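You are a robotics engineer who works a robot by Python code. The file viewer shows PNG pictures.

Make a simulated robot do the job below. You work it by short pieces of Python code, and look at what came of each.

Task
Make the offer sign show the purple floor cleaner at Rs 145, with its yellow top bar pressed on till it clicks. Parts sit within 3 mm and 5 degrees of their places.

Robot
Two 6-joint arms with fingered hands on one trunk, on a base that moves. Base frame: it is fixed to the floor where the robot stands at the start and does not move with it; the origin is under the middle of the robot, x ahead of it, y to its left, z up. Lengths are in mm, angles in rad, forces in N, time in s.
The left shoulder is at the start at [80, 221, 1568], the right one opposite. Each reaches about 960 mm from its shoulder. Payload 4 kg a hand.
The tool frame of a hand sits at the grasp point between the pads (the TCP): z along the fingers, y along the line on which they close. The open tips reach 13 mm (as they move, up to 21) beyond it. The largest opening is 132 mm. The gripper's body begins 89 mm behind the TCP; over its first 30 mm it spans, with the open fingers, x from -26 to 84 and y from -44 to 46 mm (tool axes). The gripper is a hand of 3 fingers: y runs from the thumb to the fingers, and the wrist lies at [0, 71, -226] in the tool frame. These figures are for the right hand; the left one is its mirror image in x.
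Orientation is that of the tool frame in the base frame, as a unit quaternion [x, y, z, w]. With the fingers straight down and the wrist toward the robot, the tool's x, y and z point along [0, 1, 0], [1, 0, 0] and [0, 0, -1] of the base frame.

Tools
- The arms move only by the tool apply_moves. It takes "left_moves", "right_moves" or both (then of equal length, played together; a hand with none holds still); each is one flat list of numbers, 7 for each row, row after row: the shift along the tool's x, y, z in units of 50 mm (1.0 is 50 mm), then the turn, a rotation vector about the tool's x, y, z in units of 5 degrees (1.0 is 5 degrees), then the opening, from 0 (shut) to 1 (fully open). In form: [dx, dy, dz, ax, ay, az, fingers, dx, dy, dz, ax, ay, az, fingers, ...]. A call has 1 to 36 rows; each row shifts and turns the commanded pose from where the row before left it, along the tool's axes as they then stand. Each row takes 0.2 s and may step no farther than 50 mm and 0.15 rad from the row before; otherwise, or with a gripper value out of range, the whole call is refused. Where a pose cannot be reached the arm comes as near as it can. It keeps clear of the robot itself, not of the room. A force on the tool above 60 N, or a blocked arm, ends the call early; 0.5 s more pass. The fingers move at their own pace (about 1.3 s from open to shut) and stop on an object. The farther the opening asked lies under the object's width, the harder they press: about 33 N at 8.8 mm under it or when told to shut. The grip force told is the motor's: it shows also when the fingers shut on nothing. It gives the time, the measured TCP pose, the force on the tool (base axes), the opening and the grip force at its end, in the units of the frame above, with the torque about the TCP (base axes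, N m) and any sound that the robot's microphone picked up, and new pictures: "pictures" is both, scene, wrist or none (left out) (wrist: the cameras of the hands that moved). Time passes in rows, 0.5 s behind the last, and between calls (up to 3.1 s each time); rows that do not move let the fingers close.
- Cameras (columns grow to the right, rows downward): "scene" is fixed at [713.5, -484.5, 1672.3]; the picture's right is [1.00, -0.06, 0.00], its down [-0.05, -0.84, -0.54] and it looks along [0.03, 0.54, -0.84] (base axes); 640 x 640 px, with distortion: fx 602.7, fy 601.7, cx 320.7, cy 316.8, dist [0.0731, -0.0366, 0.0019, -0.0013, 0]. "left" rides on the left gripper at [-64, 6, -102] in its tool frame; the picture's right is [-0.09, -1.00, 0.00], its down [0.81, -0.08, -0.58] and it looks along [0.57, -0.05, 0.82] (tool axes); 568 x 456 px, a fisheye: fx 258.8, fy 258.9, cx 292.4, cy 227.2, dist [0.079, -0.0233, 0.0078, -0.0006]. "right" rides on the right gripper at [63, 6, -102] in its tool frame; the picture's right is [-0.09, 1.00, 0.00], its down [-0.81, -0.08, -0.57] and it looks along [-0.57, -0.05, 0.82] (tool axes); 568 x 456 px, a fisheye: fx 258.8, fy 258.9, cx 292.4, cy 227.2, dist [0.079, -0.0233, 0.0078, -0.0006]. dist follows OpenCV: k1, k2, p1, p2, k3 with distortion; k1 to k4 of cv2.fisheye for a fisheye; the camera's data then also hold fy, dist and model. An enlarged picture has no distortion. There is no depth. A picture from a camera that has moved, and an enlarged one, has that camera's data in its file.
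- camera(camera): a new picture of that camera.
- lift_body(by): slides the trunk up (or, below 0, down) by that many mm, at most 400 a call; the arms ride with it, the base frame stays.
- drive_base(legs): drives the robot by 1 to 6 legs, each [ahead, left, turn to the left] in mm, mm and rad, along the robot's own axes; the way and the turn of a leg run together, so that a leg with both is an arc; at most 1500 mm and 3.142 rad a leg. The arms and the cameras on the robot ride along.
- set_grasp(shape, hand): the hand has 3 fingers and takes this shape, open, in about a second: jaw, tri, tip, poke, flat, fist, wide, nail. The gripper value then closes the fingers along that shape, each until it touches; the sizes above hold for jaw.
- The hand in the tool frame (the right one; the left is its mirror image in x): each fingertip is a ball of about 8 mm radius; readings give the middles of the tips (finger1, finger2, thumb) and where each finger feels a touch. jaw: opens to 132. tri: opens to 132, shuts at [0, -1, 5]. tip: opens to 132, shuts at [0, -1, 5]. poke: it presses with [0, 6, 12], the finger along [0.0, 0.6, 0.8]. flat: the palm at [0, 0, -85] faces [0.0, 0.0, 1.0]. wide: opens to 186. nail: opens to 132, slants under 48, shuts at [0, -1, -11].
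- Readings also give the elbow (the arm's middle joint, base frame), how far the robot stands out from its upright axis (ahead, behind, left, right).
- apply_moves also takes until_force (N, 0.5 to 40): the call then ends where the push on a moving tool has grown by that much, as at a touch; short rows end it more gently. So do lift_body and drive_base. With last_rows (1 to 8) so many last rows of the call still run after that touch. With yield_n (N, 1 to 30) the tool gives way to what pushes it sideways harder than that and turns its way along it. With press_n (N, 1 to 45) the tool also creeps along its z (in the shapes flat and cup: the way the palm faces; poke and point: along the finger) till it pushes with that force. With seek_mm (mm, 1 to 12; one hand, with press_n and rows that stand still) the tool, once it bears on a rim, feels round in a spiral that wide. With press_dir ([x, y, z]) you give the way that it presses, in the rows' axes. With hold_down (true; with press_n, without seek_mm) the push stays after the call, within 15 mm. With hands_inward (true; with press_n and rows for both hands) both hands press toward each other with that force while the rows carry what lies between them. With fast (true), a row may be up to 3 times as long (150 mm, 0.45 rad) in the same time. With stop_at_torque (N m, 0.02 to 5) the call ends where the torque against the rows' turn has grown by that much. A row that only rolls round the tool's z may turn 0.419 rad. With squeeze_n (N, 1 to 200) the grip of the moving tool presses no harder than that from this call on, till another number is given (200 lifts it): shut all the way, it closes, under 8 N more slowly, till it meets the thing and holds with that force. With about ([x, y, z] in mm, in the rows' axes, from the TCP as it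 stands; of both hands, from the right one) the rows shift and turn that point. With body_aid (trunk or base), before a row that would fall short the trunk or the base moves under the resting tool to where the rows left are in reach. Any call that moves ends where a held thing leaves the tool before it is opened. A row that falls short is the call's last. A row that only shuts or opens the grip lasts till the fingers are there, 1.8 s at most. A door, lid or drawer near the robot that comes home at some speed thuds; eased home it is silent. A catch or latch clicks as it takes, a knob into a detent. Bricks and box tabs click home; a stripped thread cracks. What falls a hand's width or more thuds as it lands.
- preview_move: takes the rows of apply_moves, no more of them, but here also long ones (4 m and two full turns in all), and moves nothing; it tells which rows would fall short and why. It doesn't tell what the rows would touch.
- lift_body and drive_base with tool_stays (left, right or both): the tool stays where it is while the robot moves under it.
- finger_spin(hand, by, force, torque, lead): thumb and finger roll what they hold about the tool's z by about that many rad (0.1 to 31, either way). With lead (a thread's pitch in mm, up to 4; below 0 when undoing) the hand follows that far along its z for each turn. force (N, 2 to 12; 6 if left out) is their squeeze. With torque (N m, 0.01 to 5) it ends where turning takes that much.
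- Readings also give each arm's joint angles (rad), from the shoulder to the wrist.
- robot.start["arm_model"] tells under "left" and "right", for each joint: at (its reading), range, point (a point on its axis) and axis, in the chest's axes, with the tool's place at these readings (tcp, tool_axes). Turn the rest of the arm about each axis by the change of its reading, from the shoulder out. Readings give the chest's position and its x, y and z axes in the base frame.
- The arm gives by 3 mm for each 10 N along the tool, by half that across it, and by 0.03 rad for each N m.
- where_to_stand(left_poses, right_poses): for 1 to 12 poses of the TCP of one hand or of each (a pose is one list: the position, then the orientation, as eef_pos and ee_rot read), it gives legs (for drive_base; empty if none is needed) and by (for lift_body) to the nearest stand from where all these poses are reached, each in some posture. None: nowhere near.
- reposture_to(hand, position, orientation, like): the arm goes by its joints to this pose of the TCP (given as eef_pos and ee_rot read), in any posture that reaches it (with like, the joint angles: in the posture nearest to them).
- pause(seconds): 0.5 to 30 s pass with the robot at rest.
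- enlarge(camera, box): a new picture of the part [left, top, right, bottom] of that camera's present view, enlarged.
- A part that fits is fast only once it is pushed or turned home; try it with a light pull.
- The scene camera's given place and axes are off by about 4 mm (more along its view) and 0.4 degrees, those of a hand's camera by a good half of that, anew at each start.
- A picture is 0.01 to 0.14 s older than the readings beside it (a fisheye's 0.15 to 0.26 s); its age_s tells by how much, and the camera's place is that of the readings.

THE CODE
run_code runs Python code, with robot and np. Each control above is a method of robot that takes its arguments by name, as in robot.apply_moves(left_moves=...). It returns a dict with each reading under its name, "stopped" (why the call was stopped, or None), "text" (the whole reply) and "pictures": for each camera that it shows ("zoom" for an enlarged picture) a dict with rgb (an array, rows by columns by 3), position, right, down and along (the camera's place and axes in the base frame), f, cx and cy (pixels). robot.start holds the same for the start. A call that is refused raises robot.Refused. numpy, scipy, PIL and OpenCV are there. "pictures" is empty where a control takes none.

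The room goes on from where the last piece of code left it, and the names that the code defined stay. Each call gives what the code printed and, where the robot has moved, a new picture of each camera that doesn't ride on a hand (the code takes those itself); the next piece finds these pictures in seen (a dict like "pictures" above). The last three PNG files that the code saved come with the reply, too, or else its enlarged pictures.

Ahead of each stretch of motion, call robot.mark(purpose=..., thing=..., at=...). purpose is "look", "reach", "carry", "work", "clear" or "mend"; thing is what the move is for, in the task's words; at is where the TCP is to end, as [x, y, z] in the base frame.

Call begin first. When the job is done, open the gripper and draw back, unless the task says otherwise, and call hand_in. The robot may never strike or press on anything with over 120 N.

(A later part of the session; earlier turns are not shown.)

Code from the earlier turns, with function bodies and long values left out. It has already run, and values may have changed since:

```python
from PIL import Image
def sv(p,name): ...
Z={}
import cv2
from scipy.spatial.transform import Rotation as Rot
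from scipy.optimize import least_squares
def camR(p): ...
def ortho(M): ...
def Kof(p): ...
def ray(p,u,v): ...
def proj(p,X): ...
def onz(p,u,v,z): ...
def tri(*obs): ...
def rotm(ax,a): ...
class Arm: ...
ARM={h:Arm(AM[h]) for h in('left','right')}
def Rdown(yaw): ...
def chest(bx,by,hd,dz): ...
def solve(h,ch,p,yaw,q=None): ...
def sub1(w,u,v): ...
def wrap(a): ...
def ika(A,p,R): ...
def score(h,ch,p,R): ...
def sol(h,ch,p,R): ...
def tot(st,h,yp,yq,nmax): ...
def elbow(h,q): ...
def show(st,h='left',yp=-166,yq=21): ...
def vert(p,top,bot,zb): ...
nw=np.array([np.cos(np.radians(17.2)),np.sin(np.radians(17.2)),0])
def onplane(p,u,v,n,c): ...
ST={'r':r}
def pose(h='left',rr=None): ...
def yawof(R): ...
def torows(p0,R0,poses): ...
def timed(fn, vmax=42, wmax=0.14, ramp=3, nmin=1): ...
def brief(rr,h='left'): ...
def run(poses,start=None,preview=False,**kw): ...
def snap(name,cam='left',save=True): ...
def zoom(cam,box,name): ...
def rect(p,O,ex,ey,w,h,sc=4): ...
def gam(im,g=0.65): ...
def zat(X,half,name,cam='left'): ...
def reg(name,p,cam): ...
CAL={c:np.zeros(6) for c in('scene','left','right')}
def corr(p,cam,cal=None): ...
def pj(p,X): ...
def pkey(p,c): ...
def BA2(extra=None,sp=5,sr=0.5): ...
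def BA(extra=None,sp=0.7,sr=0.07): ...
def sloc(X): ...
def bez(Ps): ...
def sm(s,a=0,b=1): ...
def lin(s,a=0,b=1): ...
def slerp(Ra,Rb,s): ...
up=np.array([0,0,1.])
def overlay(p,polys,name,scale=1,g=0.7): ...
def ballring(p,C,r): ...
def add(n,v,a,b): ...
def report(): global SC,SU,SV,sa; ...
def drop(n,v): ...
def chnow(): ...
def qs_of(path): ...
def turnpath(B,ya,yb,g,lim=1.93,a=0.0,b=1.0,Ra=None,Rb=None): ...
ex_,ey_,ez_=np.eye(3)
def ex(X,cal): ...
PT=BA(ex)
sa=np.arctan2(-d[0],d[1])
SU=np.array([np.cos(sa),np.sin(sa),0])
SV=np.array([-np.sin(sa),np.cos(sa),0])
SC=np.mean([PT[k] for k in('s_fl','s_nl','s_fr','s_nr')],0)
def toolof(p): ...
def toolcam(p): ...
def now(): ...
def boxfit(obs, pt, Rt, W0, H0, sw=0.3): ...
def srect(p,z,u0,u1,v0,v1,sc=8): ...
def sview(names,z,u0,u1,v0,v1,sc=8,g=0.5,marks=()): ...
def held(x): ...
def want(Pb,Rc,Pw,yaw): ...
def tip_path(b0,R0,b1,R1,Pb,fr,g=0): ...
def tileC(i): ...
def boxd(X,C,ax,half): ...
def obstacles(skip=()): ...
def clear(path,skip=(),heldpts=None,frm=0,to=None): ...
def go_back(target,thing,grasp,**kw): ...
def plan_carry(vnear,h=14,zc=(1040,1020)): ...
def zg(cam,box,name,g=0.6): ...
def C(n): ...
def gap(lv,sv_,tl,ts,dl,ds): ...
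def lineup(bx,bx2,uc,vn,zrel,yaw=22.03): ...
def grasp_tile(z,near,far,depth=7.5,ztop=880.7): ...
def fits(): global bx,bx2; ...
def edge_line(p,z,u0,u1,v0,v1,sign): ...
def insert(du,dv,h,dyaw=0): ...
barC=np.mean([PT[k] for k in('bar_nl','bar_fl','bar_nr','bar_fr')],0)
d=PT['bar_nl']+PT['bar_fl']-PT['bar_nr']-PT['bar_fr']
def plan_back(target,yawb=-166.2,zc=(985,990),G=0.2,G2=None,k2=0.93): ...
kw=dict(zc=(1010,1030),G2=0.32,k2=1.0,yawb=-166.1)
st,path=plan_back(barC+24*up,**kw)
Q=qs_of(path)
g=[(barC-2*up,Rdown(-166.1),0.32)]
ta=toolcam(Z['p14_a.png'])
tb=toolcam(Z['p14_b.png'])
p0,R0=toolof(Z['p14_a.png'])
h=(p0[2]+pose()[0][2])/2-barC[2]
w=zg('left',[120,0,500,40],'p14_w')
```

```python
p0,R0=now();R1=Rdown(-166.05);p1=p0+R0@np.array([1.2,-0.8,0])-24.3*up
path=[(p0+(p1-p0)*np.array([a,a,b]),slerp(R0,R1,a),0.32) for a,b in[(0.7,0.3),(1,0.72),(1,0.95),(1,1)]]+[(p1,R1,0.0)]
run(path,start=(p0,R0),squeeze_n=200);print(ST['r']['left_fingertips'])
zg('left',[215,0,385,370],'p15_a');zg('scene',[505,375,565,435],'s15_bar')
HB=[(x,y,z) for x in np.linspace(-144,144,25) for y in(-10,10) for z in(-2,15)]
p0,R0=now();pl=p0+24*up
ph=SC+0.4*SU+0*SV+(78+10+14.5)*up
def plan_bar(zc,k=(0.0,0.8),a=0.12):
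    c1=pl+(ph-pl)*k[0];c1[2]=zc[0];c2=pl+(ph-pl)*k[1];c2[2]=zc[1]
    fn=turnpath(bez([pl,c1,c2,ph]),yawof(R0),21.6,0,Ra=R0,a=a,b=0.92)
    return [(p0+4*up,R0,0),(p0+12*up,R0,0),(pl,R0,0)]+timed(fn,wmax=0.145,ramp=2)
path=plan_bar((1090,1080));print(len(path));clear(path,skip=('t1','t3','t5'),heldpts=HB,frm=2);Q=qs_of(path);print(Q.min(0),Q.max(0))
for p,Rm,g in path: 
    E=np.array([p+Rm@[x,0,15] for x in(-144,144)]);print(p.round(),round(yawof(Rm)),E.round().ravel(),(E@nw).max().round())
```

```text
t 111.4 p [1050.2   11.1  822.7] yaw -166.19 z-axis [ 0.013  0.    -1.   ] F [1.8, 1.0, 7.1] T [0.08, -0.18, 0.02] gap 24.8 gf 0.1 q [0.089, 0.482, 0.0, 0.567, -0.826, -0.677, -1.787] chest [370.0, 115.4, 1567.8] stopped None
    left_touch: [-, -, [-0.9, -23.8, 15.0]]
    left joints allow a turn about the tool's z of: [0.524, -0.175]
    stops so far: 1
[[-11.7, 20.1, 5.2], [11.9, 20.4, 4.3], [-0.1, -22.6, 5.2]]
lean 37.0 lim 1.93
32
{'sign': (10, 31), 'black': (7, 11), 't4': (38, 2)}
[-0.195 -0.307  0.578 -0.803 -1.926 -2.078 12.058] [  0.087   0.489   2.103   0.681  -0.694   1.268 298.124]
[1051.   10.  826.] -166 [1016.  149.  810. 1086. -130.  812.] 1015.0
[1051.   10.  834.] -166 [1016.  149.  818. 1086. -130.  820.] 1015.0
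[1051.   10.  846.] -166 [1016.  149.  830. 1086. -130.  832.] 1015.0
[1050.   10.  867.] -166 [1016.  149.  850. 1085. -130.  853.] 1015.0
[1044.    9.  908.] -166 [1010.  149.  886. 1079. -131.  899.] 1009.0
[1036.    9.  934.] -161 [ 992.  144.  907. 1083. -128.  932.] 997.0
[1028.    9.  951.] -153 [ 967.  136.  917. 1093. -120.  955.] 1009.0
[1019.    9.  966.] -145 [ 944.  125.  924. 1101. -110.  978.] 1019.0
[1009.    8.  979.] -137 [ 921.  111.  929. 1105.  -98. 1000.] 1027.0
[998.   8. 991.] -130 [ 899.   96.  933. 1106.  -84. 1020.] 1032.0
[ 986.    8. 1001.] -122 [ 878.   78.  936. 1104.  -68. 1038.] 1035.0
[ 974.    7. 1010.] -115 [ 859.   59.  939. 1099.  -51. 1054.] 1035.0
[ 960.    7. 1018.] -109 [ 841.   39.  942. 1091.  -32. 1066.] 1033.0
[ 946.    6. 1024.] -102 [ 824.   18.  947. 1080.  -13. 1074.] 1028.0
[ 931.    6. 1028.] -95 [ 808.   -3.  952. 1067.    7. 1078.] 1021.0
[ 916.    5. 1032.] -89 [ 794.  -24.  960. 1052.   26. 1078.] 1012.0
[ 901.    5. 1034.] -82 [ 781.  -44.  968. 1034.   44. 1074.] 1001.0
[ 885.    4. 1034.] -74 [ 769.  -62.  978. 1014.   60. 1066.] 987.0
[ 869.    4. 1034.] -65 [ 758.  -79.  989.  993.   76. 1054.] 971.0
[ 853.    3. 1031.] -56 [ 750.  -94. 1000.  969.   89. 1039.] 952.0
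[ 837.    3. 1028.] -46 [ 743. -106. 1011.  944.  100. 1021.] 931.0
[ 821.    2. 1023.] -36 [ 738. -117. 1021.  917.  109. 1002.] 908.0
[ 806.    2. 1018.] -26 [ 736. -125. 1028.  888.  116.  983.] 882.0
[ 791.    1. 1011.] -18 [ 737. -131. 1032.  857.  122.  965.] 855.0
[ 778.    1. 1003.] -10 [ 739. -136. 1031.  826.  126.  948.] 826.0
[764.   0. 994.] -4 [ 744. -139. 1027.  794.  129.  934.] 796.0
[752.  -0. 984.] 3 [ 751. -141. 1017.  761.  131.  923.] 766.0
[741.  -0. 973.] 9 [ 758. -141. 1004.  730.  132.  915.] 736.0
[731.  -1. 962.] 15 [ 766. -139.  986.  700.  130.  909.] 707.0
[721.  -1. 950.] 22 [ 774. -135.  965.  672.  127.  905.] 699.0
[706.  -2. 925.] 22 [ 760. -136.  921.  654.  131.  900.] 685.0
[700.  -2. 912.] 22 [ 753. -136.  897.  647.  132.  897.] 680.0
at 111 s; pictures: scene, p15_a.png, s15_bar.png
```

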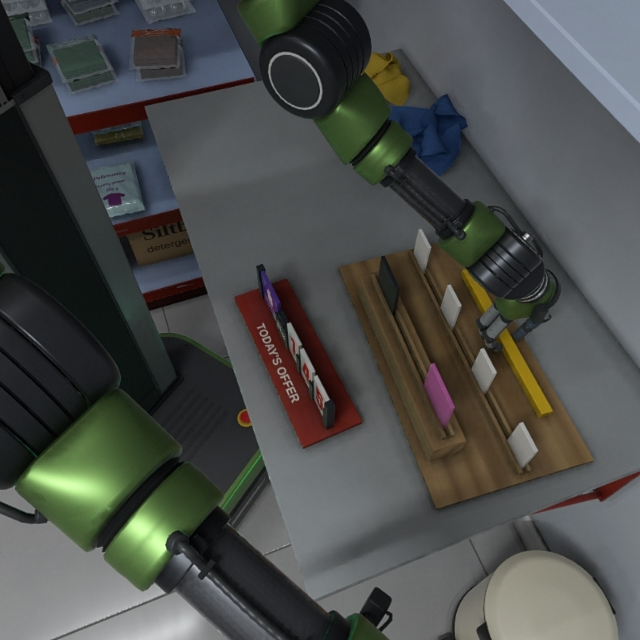

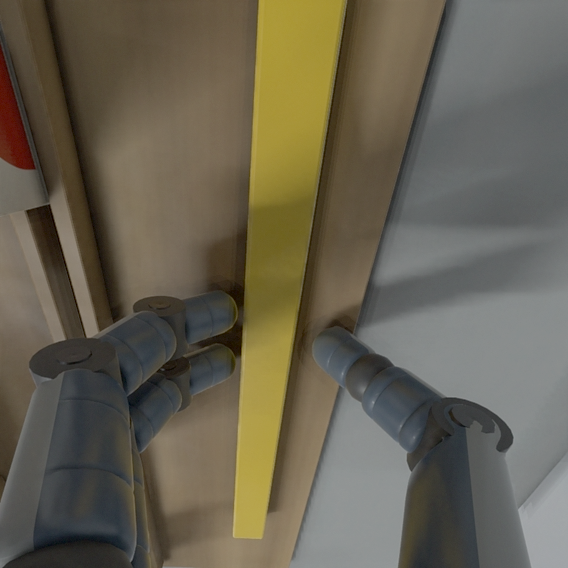

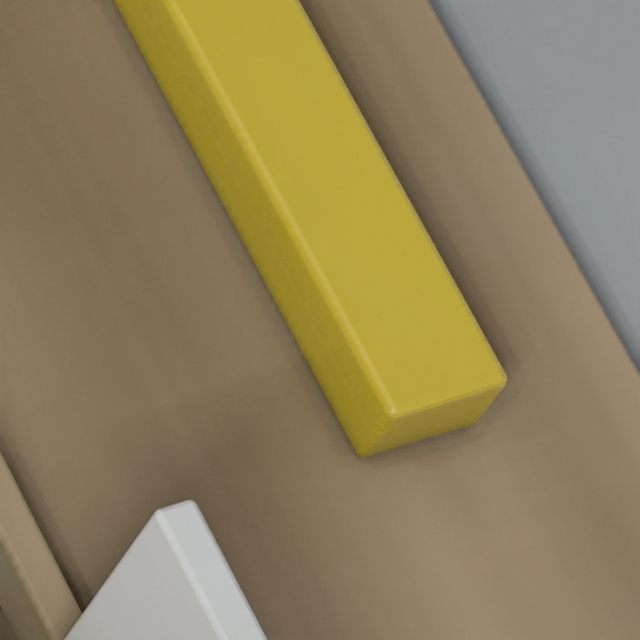

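```python
robot.mark(purpose='mend',thing='yellow top bar',at=[1047.,12.,824.])
p0,R0=now()
run([(p0+3.0*up,R0,0),(p0+3.0*up,R0,0),(p0+3.0*up,R0,0),(p0+3.0*up,R0,0)],start=(p0,R0));print(ST['r']['left_fingertips'])
zg('left',[215,0,385,370],'p15_a');zg('left',[235,150,365,260],'p15_b');zg('scene',[505,375,565,435],'s15_bar')
```

```text
t 113.1 p [1045.9   11.8  823. ] yaw -166.03 z-axis [ 0.003  0.    -1.   ] F [0.3, 0.4, 0.1] T [0.0, -0.01, 0.03] gap 16.9 gf 33.1 q [0.089, 0.463, 0.0, 0.599, -0.799, -0.691, -1.815] chest [370.9, 115.1, 1567.8] stopped None
    left_touch: [[-12.0, 9.7, 3.7], [10.4, 9.8, 5.0], [-0.5, -9.9, 3.0]]
    left joints allow a turn about the tool's z of: [0.524, -0.349]
    stops so far: 1
[[-12.6, 15.1, 6.0], [12.7, 14.5, 5.4], [-0.6, -14.7, 1.7]]
at 113 s; pictures: scene, p15_a.png, p15_b.png, s15_bar.png
```

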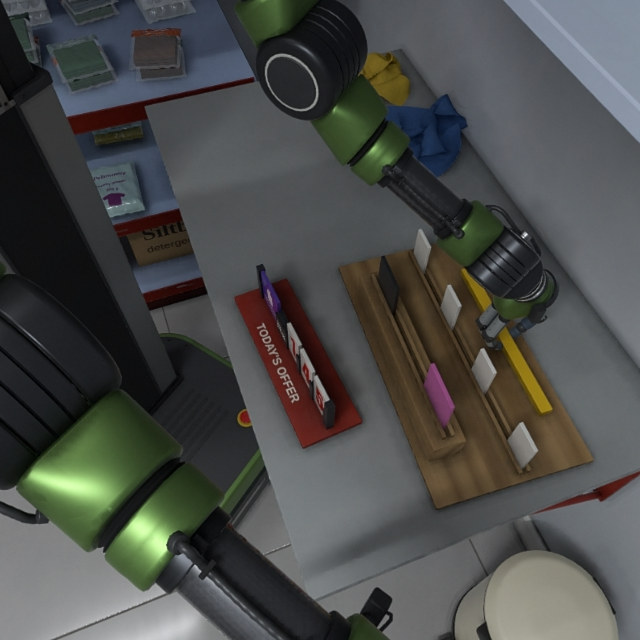

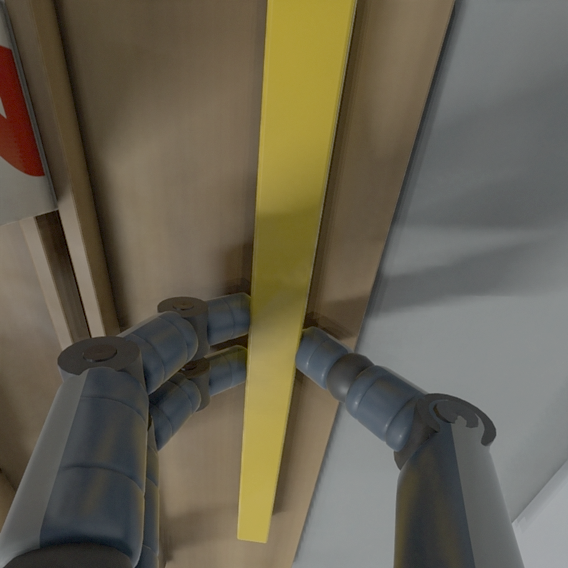

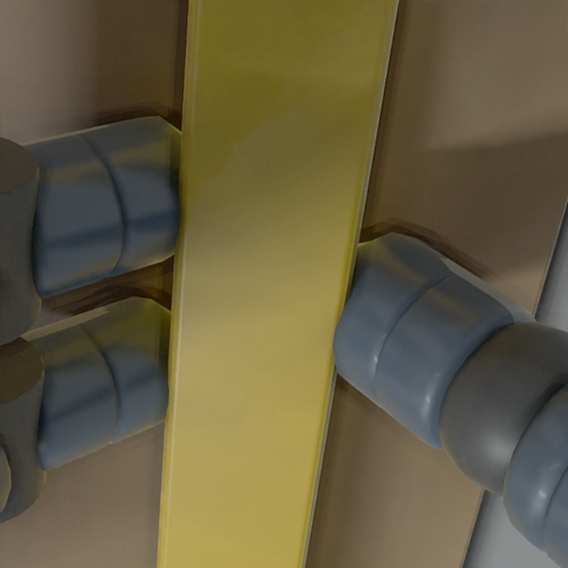

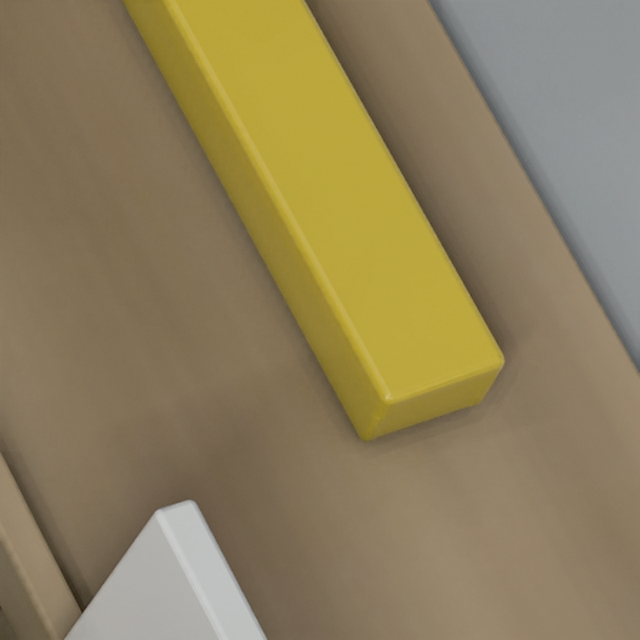

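```python
sb=C('s14_bar');sl_=C('s14_barL')
# size of the bar from the pictures of it lying on the board
zt_=barC[2]+0.3
A1,A2=onz(sb,389,419,zt_),onz(sb,506,382,zt_);A3,A4=onz(sl_,241,266,zt_),onz(sl_,345,239,zt_)
print('width',np.linalg.norm(A1-A2),np.linalg.norm(A3-A4),'length',np.linalg.norm(A1-A3),np.linalg.norm(A2-A4))
r_=least_squares(lambda h:pj(sb,A1-h[0]*up)[0]-[359,458],[15]);print('height',r_.x,r_.fun)
zg('scene',[440,245,500,305],'s15_barL');zg('left',[245,290,315,380],'p15_c')
def yedge(z,rows,side,x0,x1):
    im=np.asarray(z['rgb']).astype(float);ch=cv2.GaussianBlur((im[...,0]+im[...,1])/2-im[...,2],(0,0),0.8);out=[]
    for r0 in rows:
        g=np.gradient(ch[r0-1:r0+2].mean(0))*side;j=x0+g[x0:x1].argmax();a,b,c=g[j-1:j+2];out.append((j+0.5*(a-c)/(a-2*b+c),r0))
    return out
za=Z['p15_a.png'];ta=toolcam(za)
Le=yedge(za,[10,80,160,240,420,480,530],1,225,290);Re=yedge(za,[10,80,160,240,420,480,530],-1,255,370)
for l,r0 in zip(Le,Re):
    a=onplane(ta,*l,ez_,0);b=onplane(ta,*r0,ez_,0);print(a.round(2),b.round(2),round(a[1]-b[1],2))
```

```text
width 18.742247436005474 18.881705998621097 length 286.38865281080024 286.26861484156206
height [13.952] [0.432 0.325]
[-88.31  10.48   0.  ] [-90.09  -8.5    0.  ] 18.99
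[-76.73  10.46   0.  ] [-78.51  -8.56   0.  ] 19.02
[-60.52  10.41   0.  ] [-62.3  -8.6   0. ] 19.02
[-39.87  10.36   0.  ] [-41.66  -8.8    0.  ] 19.15
[36.44 10.1   0.  ] [34.68 -8.79  0.  ] 18.89
[79.6  10.06  0.  ] [77.83 -8.95  0.  ] 19.02
[128.98   9.87   0.  ] [127.23  -8.98   0.  ] 18.86
at 113 s; pictures: s15_barL.png, p15_c.png
```

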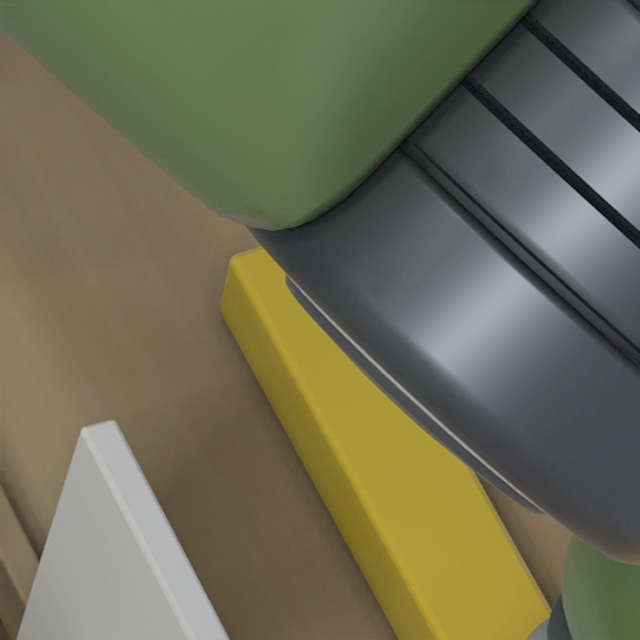

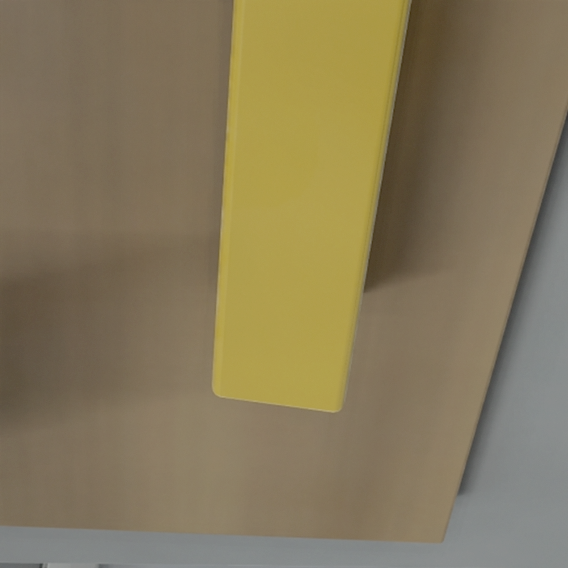

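```python
for lv,sv_,pts in[('p14_b','s14_bar',[((226,294),(389,419)),((335,300),(506,382))]),('p15_c','s15_bar',[((212,396),(385,404)),((342,413),(504,361))])]:
    pt,Rt=toolof(Z[lv+'.png'])
    for l,s in pts:
        X,e_=tri((C(lv),*l),(C(sv_),*s));print(lv,X,e_,'tool',Rt.T@(X-pt))
    print(pt)
z14=Z['p14_a.png'];t14=toolcam(z14)
Le=yedge(z14,[10,160,300,480,560],1,225,290);Re=yedge(z14,[10,160,300,480,560],-1,255,370)
for l,r0 in zip(Le,Re):
    a=onplane(t14,*l,ez_,23.5);b=onplane(t14,*r0,ez_,23.5);print(a.round(2),b.round(2),round(a[1]-b[1],2))
```

```text
p14_b [1070.991 -129.199  822.401] [0.41, 0.41] tool [142.36   10.368  21.764]
p14_b [1089.263 -124.377  822.414] [0.56, 0.56] tool [142.126  -8.528  21.648]
[1046.552   11.411  844.287]
p15_c [1071.642 -126.392  821.336] [0.6, 0.6] tool [139.653  10.092   0.252]
p15_c [1089.695 -121.372  823.095] [0.72, 0.72] tool [139.124  -8.639  -1.494]
[1047.835   11.587  821.601]
[-94.39   9.27  23.5 ] [-96.18  -9.85  23.5 ] 19.12
[-64.76   9.42  23.5 ] [-66.56  -9.84  23.5 ] 19.26
[-24.25   9.57  23.5 ] [-26.05  -9.64  23.5 ] 19.21
[65.31 10.   23.5 ] [63.53 -9.19 23.5 ] 19.18
[133.51  10.3   23.5 ] [131.74  -8.77  23.5 ] 19.06
at 113 s; pictures: none, as the robot has not moved
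```

```python
def turnpath2(B,ya,yb,g,a,b,Ra,Rb,lim=1.93):
    ch=chnow();sh=ch[0]+ch[1]@ARM['left'].P[1]
    def Rl(s,t):
        d=B(s)-sh;ax=np.array([d[1],-d[0],0]);ax/=np.linalg.norm(ax)
        return rotm(ax,np.radians(t))@Rdown(ya+(yb-ya)*lin(s,a,b))
    Ea=Rdown(ya).T@Ra;Eb=Rdown(yb).T@Rb;E=lambda s:slerp(Ea,Eb,lin(s,a,1))
    ss=np.linspace(0,1,61);need=[]
    for s in ss:
        t=0
        while t<60 and sol('left',ch,B(s),Rl(s,t)@E(s))[0][0][4]<-lim: t+=0.5
        need.append(t)
    need=np.array(need);from scipy.ndimage import gaussian_filter1d,maximum_filter1d
    sm_=gaussian_filter1d(maximum_filter1d(need,5),1.5);sm_=sm_*np.minimum(1,np.minimum(ss,1-ss)/0.06);print('lean',sm_[::5].round())
    return lambda s:(B(s),Rl(s,np.interp(s,ss,sm_))@E(s),g)
RcB=Rot.from_rotvec(np.radians([5.5,0,0])).as_matrix();PbB=np.array([-2.0,-0.6,13.5])
p0,R0=now();pl=p0+24*up
ph,Rh=want(PbB,RcB,SC+0.4*SU+(78+13)*up,21.6)
def plan_bar(zc,k,a,b):
    c1=pl+(ph-pl)*k[0];c1[2]=zc[0];c2=pl+(ph-pl)*k[1];c2[2]=zc[1]
    fn=turnpath2(bez([pl,c1,c2,ph]),yawof(R0),21.6,0,a,b,R0,Rh)
    return [(p0+4*up,R0,0),(p0+12*up,R0,0),(pl,R0,0)]+timed(fn,wmax=0.145,ramp=2)
path=plan_bar((1090,1070),(0.0,0.9),0.14,0.88);print(len(path));clear(path,skip=('t1','t3','t5'),heldpts=HB,frm=2);Q=qs_of(path);print(Q.min(0),Q.max(0))
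for p,Rm,g in path: 
    E=np.array([p+Rm@[x,0,15] for x in(-144,144)]);print(p.round(),round(yawof(Rm)),E.round().ravel(),(E@nw).max().round(),round((p+Rm@[0,71,-226])@nw))
run(path,start=(p0,R0),preview=True)
```

```text
lean [ 0.  0.  0.  0.  5. 23. 32. 33. 33. 27. 16.  1.  0.]
33
{'sign': (11, 32), 't2': (39, 2), 't4': (37, 2)}
[-0.266 -0.328  0.606 -0.78  -1.925 -2.135 13.923] [  0.089   0.474   2.123   0.603  -0.707   1.337 304.108]
[1048.   12.  826.] -166 [1013.  151.  811. 1082. -128.  811.] 1013.0 933
[1048.   12.  834.] -166 [1013.  151.  819. 1082. -128.  819.] 1013.0 933
[1048.   12.  846.] -166 [1013.  151.  831. 1082. -128.  831.] 1013.0 933
[1047.   12.  866.] -166 [1012.  151.  851. 1082. -128.  851.] 1012.0 933
[1040.   11.  907.] -166 [1005.  151.  892. 1075. -128.  892.] 1005.0 926
[1028.   11.  939.] -163 [ 987.  149.  924. 1070. -127.  924.] 987.0 915
[1020.   11.  954.] -155 [ 959.  141.  939. 1080. -120.  939.] 997.0 908
[1010.   10.  968.] -147 [ 931.  131.  953. 1089. -110.  953.] 1007.0 901
[999.  10. 981.] -139 [ 904.  118.  966. 1094.  -98.  966.] 1016.0 895
[987.  10. 992.] -130 [ 877.  103.  976. 1096.  -84.  977.] 1022.0 888
[ 974.    9. 1001.] -122 [ 853.   86.  982. 1096.  -69.  990.] 1027.0 878
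[ 962.    9. 1008.] -116 [ 834.   69.  978. 1093.  -54. 1008.] 1028.0 861
[ 952.    8. 1013.] -110 [ 821.   53.  971. 1088.  -40. 1027.] 1027.0 843
[ 941.    8. 1018.] -105 [ 810.   36.  964. 1080.  -25. 1044.] 1024.0 824
[ 929.    8. 1022.] -99 [ 799.   17.  960. 1069.   -8. 1057.] 1019.0 808
[ 916.    7. 1026.] -94 [ 788.   -4.  960. 1056.    9. 1065.] 1011.0 793
[ 902.    7. 1028.] -88 [ 776.  -24.  963. 1040.   28. 1067.] 1002.0 781
[ 887.    6. 1030.] -81 [ 765.  -44.  970. 1022.   46. 1064.] 990.0 772
[ 872.    6. 1031.] -73 [ 755.  -62.  980. 1002.   63. 1057.] 976.0 765
[ 856.    5. 1030.] -64 [ 745.  -79.  991.  981.   78. 1045.] 960.0 759
[ 841.    5. 1028.] -54 [ 738.  -94. 1002.  957.   91. 1031.] 941.0 755
[ 826.    4. 1026.] -44 [ 733. -106. 1012.  932.  102. 1015.] 920.0 751
[ 811.    4. 1022.] -34 [ 731. -117. 1022.  904.  112.  998.] 897.0 747
[ 797.    3. 1017.] -24 [ 731. -125. 1029.  875.  119.  981.] 871.0 744
[ 783.    3. 1011.] -16 [ 733. -132. 1033.  845.  125.  965.] 844.0 742
[ 770.    2. 1005.] -8 [ 738. -136. 1032.  813.  130.  952.] 815.0 741
[758.   2. 997.] -1 [ 744. -139. 1027.  782.  133.  941.] 786.0 740
[748.   1. 990.] 5 [ 752. -141. 1017.  751.  135.  934.] 758.0 739
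[738.   1. 981.] 11 [ 761. -140. 1003.  722.  136.  931.] 730.0 738
[730.   1. 973.] 17 [ 769. -138.  985.  696.  135.  932.] 705.0 737
[722.   1. 964.] 22 [ 777. -134.  963.  671.  133.  934.] 702.0 735
[705.  -0. 934.] 22 [ 759. -133.  919.  653.  134.  919.] 686.0 724
[699.  -0. 914.] 22 [ 753. -134.  899.  647.  134.  899.] 680.0 716
every row is in reach
left fingertips at the last pose, as now bent (base frame): [[715.0, -4.0, 912.0], [707.0, 18.0, 911.0], [683.0, -4.0, 912.0]]
at 113 s; pictures: scene
```

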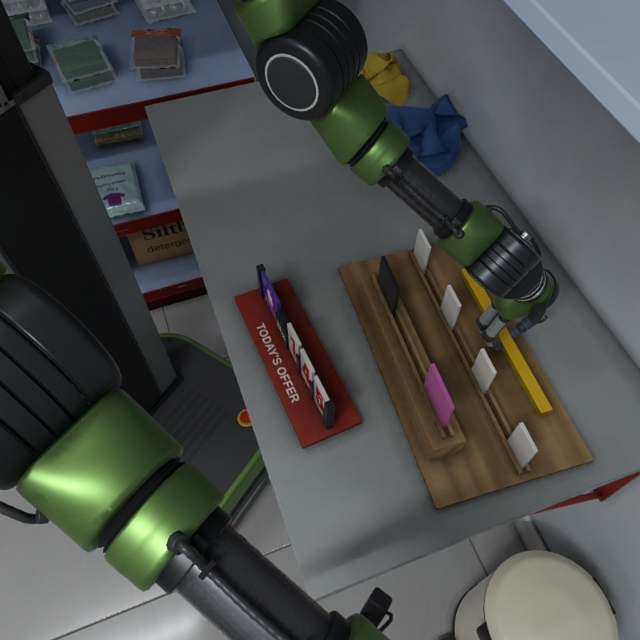

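```python
c1=pl+0;c1[2]=1090;c2=pl+(ph-pl)*0.9;c2[2]=1070
fn=turnpath2(bez([pl,c1,c2,ph]),yawof(R0),21.6,0,0.14,0.88,R0,Rh)
path=[(p0+4*up,R0,0),(p0+12*up,R0,0),(pl,R0,0)]+timed(fn,wmax=0.145,ramp=3);print(len(path))
robot.mark(purpose='carry',thing='yellow top bar',at=[float(x) for x in ph-20*up])
run(path,start=(p0,R0));print('target',ph,'now',now()[0],ST['r']['left_fingertips'])
zg('left',[245,290,315,380],'b1_far');zg('left',[215,0,385,370],'b1_a');zg('scene',[305,370,355,430],'b1_sR');zg('scene',[240,240,290,300],'b1_sL')
```

```text
lean [ 0.  0.  0.  0.  5. 23. 32. 33. 33. 27. 16.  1.  0.]
34
t 120.5 p [697.5   1.3 915.5] yaw 21.55 z-axis [ 0.089  0.031 -0.996] F [-0.5, 0.5, 0.2] T [0.02, 0.01, 0.02] gap 17.0 gf 32.8 q [-0.271, -0.243, 0.0, 1.787, 0.581, -1.709, 1.312] chest [369.8, 114.9, 1567.1] stopped None
    left_touch: [[-11.8, 8.3, 3.8], [10.6, 7.5, 3.9], [0.4, -10.3, 3.6]]
    left joints allow a turn about the tool's z of: [0.524, -1.396]
    stops so far: 1
target [698.945  -0.217 914.372] now [698.232   1.335 915.44 ] [[-12.3, 12.4, 4.2], [11.4, 13.5, 4.2], [-0.2, -17.3, 3.0]]
at 121 s; pictures: scene, b1_a.png, b1_sR.png, b1_sL.png
```

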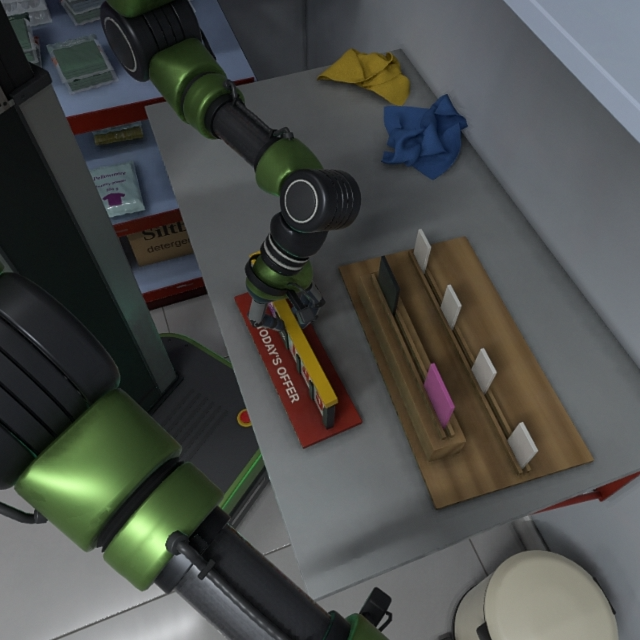

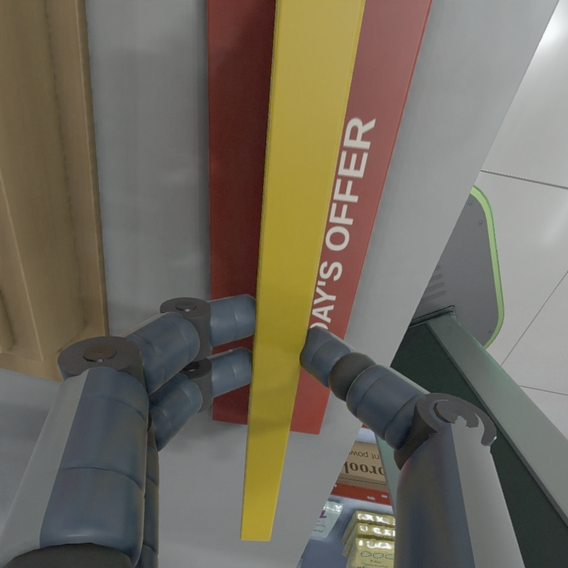

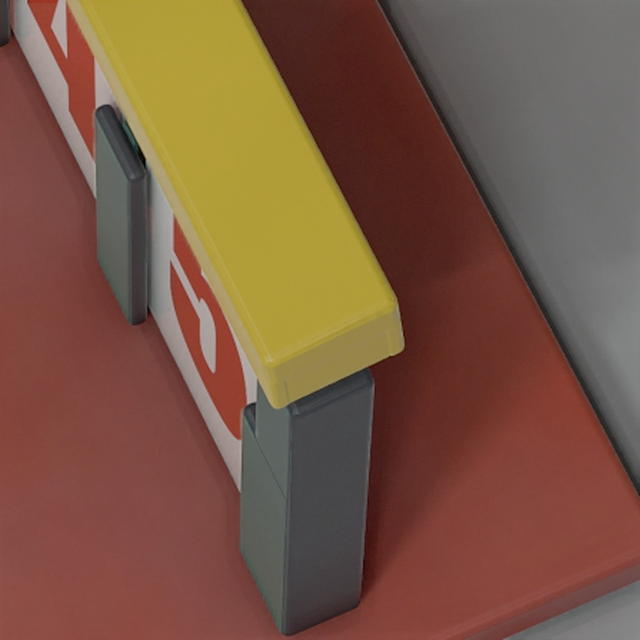

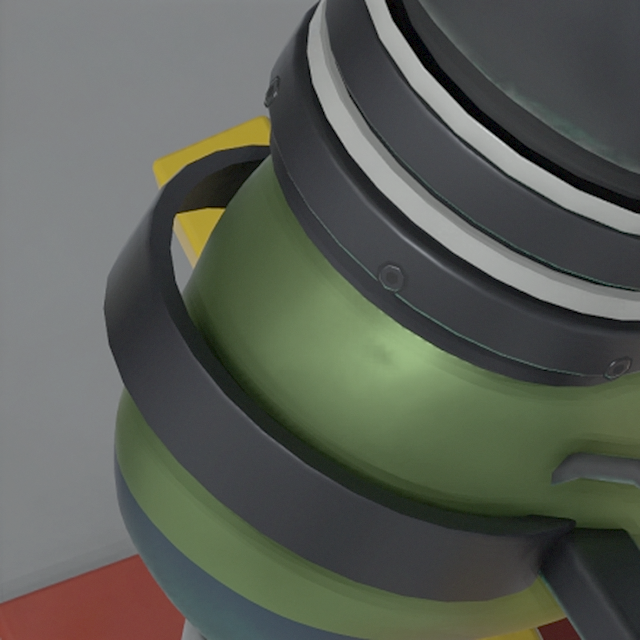

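```python
from scipy.ndimage import map_coordinates
SR0=np.c_[SU,SV,up]
def edges_box(lo,hi,r,spec):
    # spec: (axis along, sign of first other axis, sign of second other axis, from, to)
    out=[]
    for ax,s1,s2,t0,t1 in spec:
        o=[i for i in range(3) if i!=ax];P=np.zeros((2,3));nrm=np.zeros(3)
        for i,s in zip(o,(s1,s2)): P[:,i]=(hi[i]-r if s>0 else lo[i]+r);nrm[i]=s
        P[:,ax]=[t0,t1];out.append((P,nrm,r))
    return out
PAR0=dict(W=19.0,L=287.0,H=14.5,bw=99.6,bl=300.3,pw=12.0,pv=140.5,ph=78.0)
PS=dict(W=0.15,L=0.5,H=0.5,bw=0.3,bl=0.4,pw=0.2,pv=0.4,ph=0.7)
def objbox(o,P):
    if o=='bar': return np.array([-P['W']/2,-P['L']/2,0]),np.array([P['W']/2,P['L']/2,P['H']]),0.9
    if o=='base': return np.array([-P['bw']/2,-P['bl']/2,-8]),np.array([P['bw']/2,P['bl']/2,0]),0.9
    if o=='pR': return np.array([-P['pw']/2,-P['pv'],0]),np.array([P['pw']/2,-P['pv']+P['pw'],P['ph']]),0.9
    if o=='pL': return np.array([-P['pw']/2,P['pv']-P['pw'],0]),np.array([P['pw']/2,P['pv'],P['ph']]),0.9
def silh(p,o,spec,P,barpose,n):
    lo,hi,r=objbox(o,P);(E,nrm,r),=edges_box(lo,hi,r,[spec])
    X=E[0]+np.linspace(0,1,n)[:,None]*(E[1]-E[0]);d=(E[1]-E[0])/np.linalg.norm(E[1]-E[0])
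    if o=='bar':
        Rb=Rot.from_rotvec(np.radians(barpose[3:])).as_matrix();X=X@Rb.T+barpose[:3];d=Rb@d;nrm=Rb@nrm
    X=X@SR0.T+SC;d=SR0@d;nrm=SR0@nrm
    m=np.cross(d,X[n//2]-p['position']);m/=np.linalg.norm(m);m*=np.sign(m@nrm)
    X=X+r*m;uv=pj(p,X);t=uv[-1]-uv[0];t/=np.linalg.norm(t);nn=np.array([-t[1],t[0]]);s=(pj(p,X+0.1*m)-uv)@nn/0.1
    if s.mean()<0: nn=-nn;s=-s
    return uv,nn,s
def jfit(views,bar0,search=(2.5,1.2,0.8),prior=None,show=None):
    # views: {name:[(obj,spec),...]}
    keys=list(PAR0);x=np.r_[np.zeros(12),bar0,[PAR0[k] for k in keys]]
    def cams(x):
        return {n:corr(Z[n+'.png'],0,{0:CAL[Z[n+'.png']['cam']]+(x[:6] if Z[n+'.png']['cam']=='left' else x[6:12])}) for n in views}
    IM={n:cv2.GaussianBlur(np.sqrt(np.asarray(Z[n+'.png']['rgb']).astype(float)),(0,0),0.7) for n in views}
    for S in search:
        cv=cams(x);P=dict(zip(keys,x[18:]));meas=[]
        for n,lst in views.items():
            for o,spec in lst:
                uv,nn,s=silh(cv[n],o,spec,P,x[12:18],9);pts=[]
                for q,sc in zip(uv,s):
                    ts=np.arange(-S*sc-1.5,S*sc+1.5,0.25);tt=np.array([nn[1],-nn[0]]);prof=0
                    for w in(-2,-1,0,1,2):
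                        g=q+w*tt+ts[:,None]*nn;prof=prof+np.stack([map_coordinates(IM[n][...,c],[g[:,1],g[:,0]],order=1,mode='nearest') for c in range(3)],1)
                    gr=np.linalg.norm(np.gradient(prof,axis=0),axis=1);j=gr.argmax();H_,W_=IM[n].shape[:2]
                    pts.append(q+ts[j]*nn if(3<q[0]<W_-3 and 3<q[1]<H_-3 and 0<j<len(ts)-1) else [np.nan]*2)
                meas.append((n,o,spec,np.array(pts)))
        def f(x,rep=False):
            cv=cams(x);P=dict(zip(keys,x[18:]));res=[]
            for n,o,spec,pts in meas:
                uv,nn,s=silh(cv[n],o,spec,P,x[12:18],9);e=np.nan_to_num((pts-uv)@nn/s);res+=list(e/np.hypot(0.25,0.8/s))
                if rep and (abs(np.median(e))>0.2 or np.isnan(pts).any()): print('  ',n,o,spec,round(float(np.median(e)),2),int(np.isnan(pts[:,0]).sum()))
            res+=list(x[:6]/[1.5,1.5,1.5,.25,.25,.25])+list(x[6:12]/[2,2,3,.15,.15,.2])+[(P[k]-PAR0[k])/PS[k] for k in keys]+list((x[12:18]-bar0)/[5,5,5,3,5,3])
            return np.array(res)
        s_=least_squares(f,x,loss='soft_l1',x_scale=np.r_[[1,1,1,.2,.2,.2]*3,[.3]*len(keys)],max_nfev=25);x=s_.x
    f(x,True);cov=np.linalg.inv(s_.jac.T@s_.jac);sd=np.sqrt(np.diag(cov))
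    print('cost',round(s_.cost,1),'left',x[:6],'scene',x[6:12]);print('bar',x[12:18],'+-',sd[12:18]);print(dict(zip(keys,x[18:].round(2).tolist())))
    Rb=Rot.from_rotvec(np.radians(x[15:18])).as_matrix();print('ends',x[12:15]+Rb@[0,-134.5,0],x[12:15]+Rb@[0,134.5,0])
    cv=cams(x);P=dict(zip(keys,x[18:]));ims=[]
    for n in views:
        im=gam(np.asarray(Z[n+'.png']['rgb']).astype(float),0.6)
        for n2,o,spec,pts in meas:
            if n2!=n: continue
            uv,_,_=silh(cv[n],o,spec,P,x[12:18],9);cv2.polylines(im,[(uv*16).astype(np.int32)],False,(0,255,255),1,cv2.LINE_AA,4)
            for q in pts:
                if not np.isnan(q[0]): cv2.circle(im,tuple((q*16).astype(int)),32,(255,0,255),-1,cv2.LINE_AA,4)
        ims.append(cv2.resize(im,(568,568)))
    while len(ims)%3: ims.append(np.zeros_like(ims[0]))
    Image.fromarray(np.vstack([np.hstack(ims[i:i+3]) for i in range(0,len(ims),3)])).save('o.png')
    return x,cv
Z['s_signL.png']['cam']='scene';Z['s_signR.png']['cam']='scene'
zg('left',[250,215,355,320],'b1_m');zg('scene',[290,400,370,455],'b1_sB')
pt,Rt=toolof(Z['b1_a.png']);bar0=np.r_[sloc(pt+Rt@(PbB+[0,-1.7,0])),0,0,0];print(bar0)
def viewsfor(t,left_end=True):
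    v={t+'_a':[('bar',(1,1,1,-85,-22)),('bar',(1,-1,1,-85,-15)),('bar',(1,1,1,30,135)),('bar',(1,-1,1,25,135)),('base',(1,1,1,-110,25)),('base',(1,-1,1,-110,40))],
    t+'_far':[('bar',(1,1,1,85,140)),('bar',(1,-1,1,85,140)),('bar',(0,1,1,-7,7))],
    t+'_m':[('base',(0,1,1,-46,-22)),('base',(0,1,1,20,46)),('base',(1,-1,1,118,146))],
    t+'_sR':[('bar',(1,1,1,-141,-90)),('bar',(0,-1,-1,-7,7)),('bar',(2,1,-1,2,12)),('bar',(1,-1,-1,-141,-133)),('pR',(2,1,-1,5,70)),('base',(1,1,1,-140,-40))],
    t+'_sB':[('base',(1,-1,1,-146,-80)),('base',(1,1,1,-146,-90))],
    't_post':[]}
    del v['t_post']
    v['s_signL']=[('pL',(0,1,1,-4,4)),('pL',(1,1,1,130,139)),('pL',(2,-1,1,15,75)),('base',(0,1,1,-46,-12)),('base',(0,1,1,16,46)),('base',(1,1,1,20,145))]
    v['s_signR']=[('pR',(2,1,-1,5,72)),('pR',(1,1,1,-139,-130)),('pR',(0,1,1,-4,2)),('base',(1,1,1,-145,-20))]
    if left_end: v[t+'_sL']=[('bar',(0,1,1,-7,7))]
    return v
xf,cvf=jfit(viewsfor('b1'),bar0)
```

```text
[-1.388  1.652 91.912  0.     0.     0.   ]
   b1_a bar (1, 1, 1, -85, -22) 0.04 1
   b1_a bar (1, -1, 1, 25, 135) -0.21 0
   b1_m base (0, 1, 1, 20, 46) -0.03 1
   b1_sR bar (1, 1, 1, -141, -90) 0.06 1
   b1_sR bar (1, -1, -1, -141, -133) 0.15 1
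   b1_sR base (1, 1, 1, -140, -40) -0.02 3
   b1_sB base (1, -1, 1, -146, -80) 0.0 3
cost 32.3 left [ 2.259  0.229 -1.408  0.12   0.047  0.068] scene [-4.426  0.26   1.753  0.011 -0.257  0.069]
bar [-2.856 -1.534 94.207 -0.633 -4.333  0.237] +- [0.276 0.485 0.92  0.253 0.758 0.063]
{'W': 19.13, 'L': 287.12, 'H': 14.81, 'bw': 99.68, 'bl': 300.35, 'pw': 12.08, 'pv': 139.86, 'ph': 77.16}
ends [  -2.357 -136.025   95.712] [ -3.355 132.956  92.702]
at 121 s; pictures: b1_m.png, b1_sB.png, o.png
```

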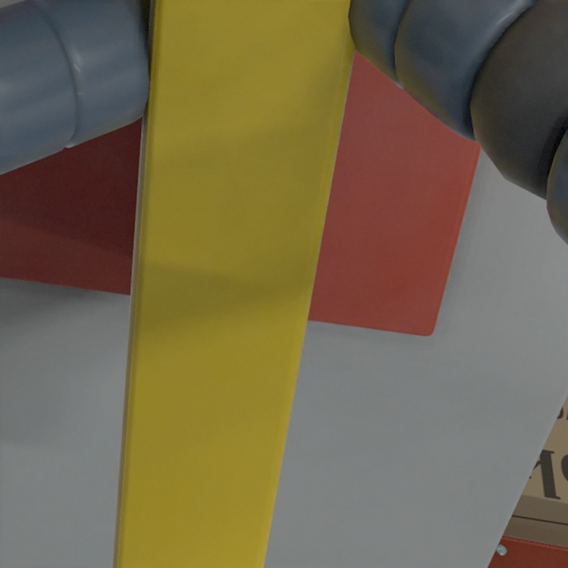

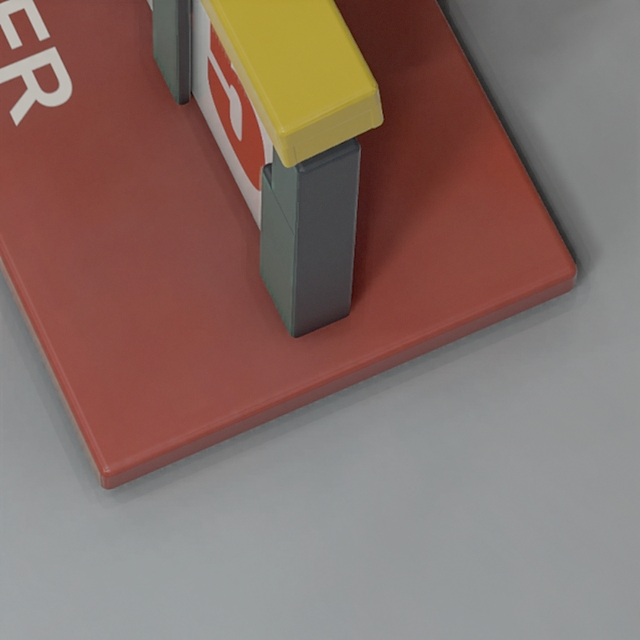

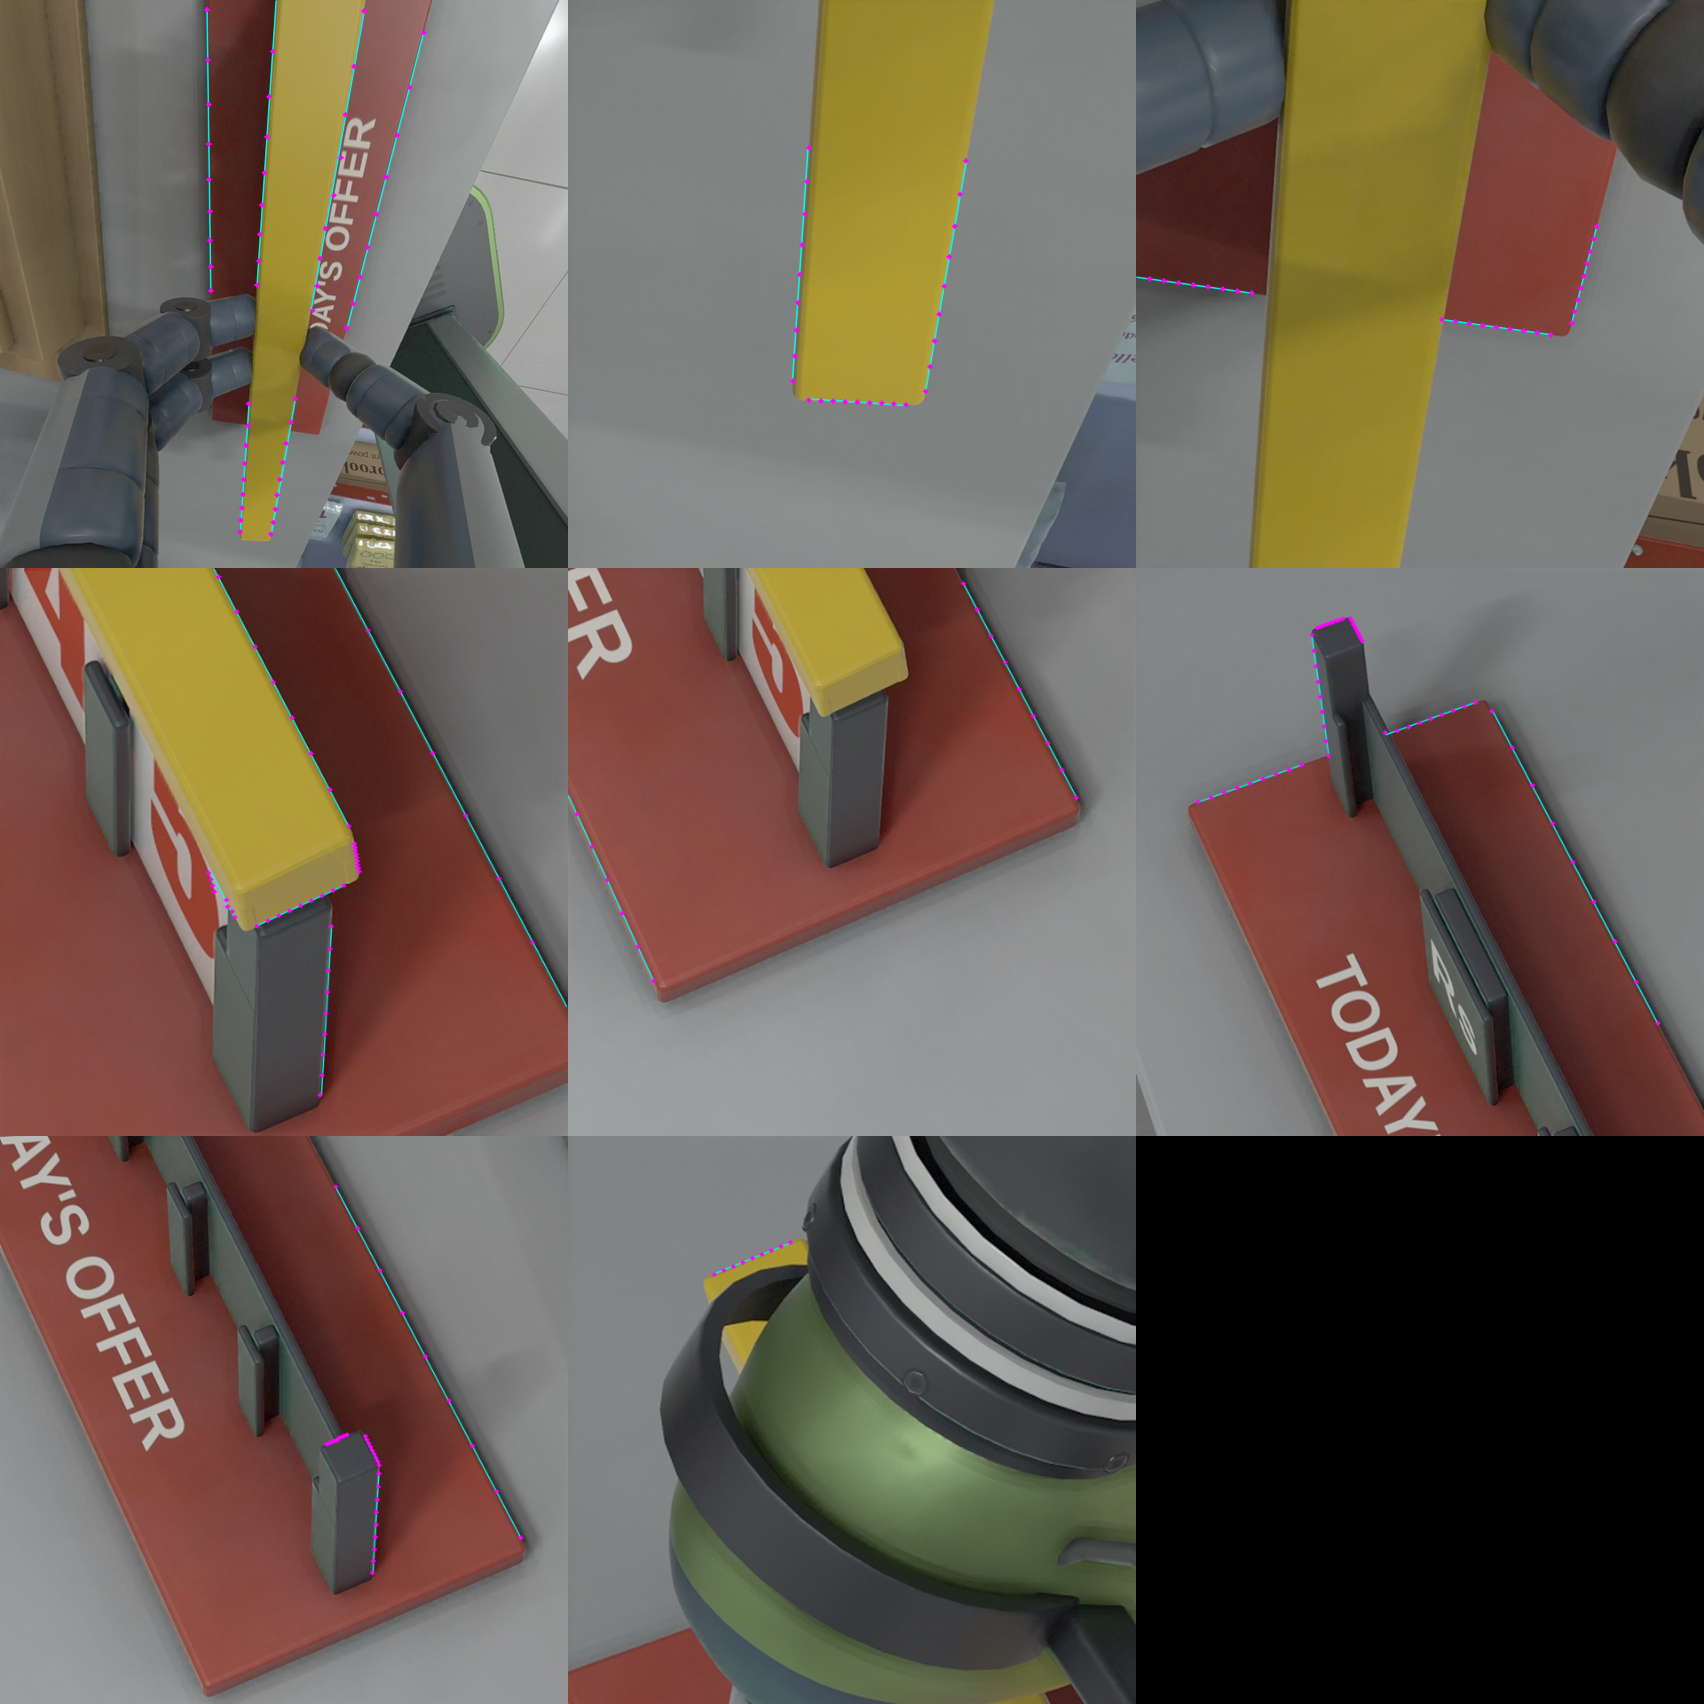

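```python
def bar_to(xf,cv,view,zb,fr,goal=(0,0),**kw):
    pc=cv[view];raw=Z[view+'.png']
    # tool pose consistent with the fitted camera
    tcam=toolcam(raw);Rt=camR(pc).T@camR(tcam);pt=pc['position']-Rt@tcam['position']
    Rb=SR0@Rot.from_rotvec(np.radians(xf[15:18])).as_matrix();b0=SC+SR0@xf[12:15];Pb=Rt.T@(b0-pt)
    R1=SR0@Rb.T@Rt;b1=SC+SR0@np.array([goal[0],goal[1],zb]);print('bar bottom in tool',Pb,'bar axes in tool',np.degrees(Rot.from_matrix(Rdown(0).T@Rot.from_euler('z',-sa).as_matrix()@Rb@SR0.T@Rt@np.eye(3) if False else (Rt.T@Rb@Rdown(0))).as_rotvec()),'new z axis',R1[:,2])
    return run(tip_path(b0,Rt,b1,R1,Pb,fr),start=(pt,Rt),**kw)
bar_to(xf,cvf,'b1_a',81.5,[(0.35,0.15),(0.8,0.5),(1,0.85),(1,1)],until_force=3)
def barpics(t):
    zg('left',[245,290,315,380],t+'_far');zg('left',[215,0,385,370],t+'_a');zg('left',[250,215,355,320],t+'_m');zg('scene',[240,240,290,300],t+'_sL');zg('scene',[290,400,370,455],t+'_sB');zg('scene',[305,375,355,435],t+'_sR')
barpics('b2')
xf,cvf=jfit(viewsfor('b2',False),np.array([0,0,81.5,0,0,0.]))
```

```text
bar bottom in tool [-4.615 -1.457 12.491] bar axes in tool [ 1.242 -0.538 -0.164] new z axis [ 0.017  0.017 -1.   ]
t 122.5 p [699.6   4.1 901.4] yaw 21.44 z-axis [ 0.02   0.015 -1.   ] F [0.4, 0.5, 0.3] T [0.02, -0.03, 0.0] gap 17.0 gf 33.3 q [-0.204, -0.216, 0.0, 1.714, 0.632, -1.735, 1.246] chest [369.7, 115.1, 1567.1] stopped None
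    left_touch: [[-11.3, 7.8, 4.4], [11.3, 8.5, 3.2], [-0.1, -11.0, 3.3]]
    left joints allow a turn about the tool's z of: [0.524, -1.571]
    stops so far: 1
   b2_a bar (1, -1, 1, -85, -15) 0.05 1
   b2_a bar (1, -1, 1, 25, 135) -0.67 0
   b2_a base (1, 1, 1, -110, 25) -0.02 1
   b2_m base (0, 1, 1, 20, 46) 0.0 3
   b2_sR bar (1, 1, 1, -141, -90) 0.05 2
   b2_sR base (1, 1, 1, -140, -40) 0.0 3
   b2_sB base (1, -1, 1, -146, -80) 0.01 3
cost 24.1 left [ 1.403  0.191 -2.267  0.02   0.065  0.116] scene [-4.233  0.379  2.021  0.003 -0.244  0.068]
bar [ 0.224  0.856 80.904  0.077 -0.764  0.21 ] +- [0.289 0.703 0.991 0.222 0.877 0.066]
{'W': 19.09, 'L': 287.05, 'H': 14.93, 'bw': 99.68, 'bl': 300.41, 'pw': 12.12, 'pv': 139.87, 'ph': 77.16}
ends [   0.718 -133.643   80.727] [ -0.271 135.355  81.08 ]
at 122 s; pictures: scene, b2_sB.png, b2_sR.png, o.png
```

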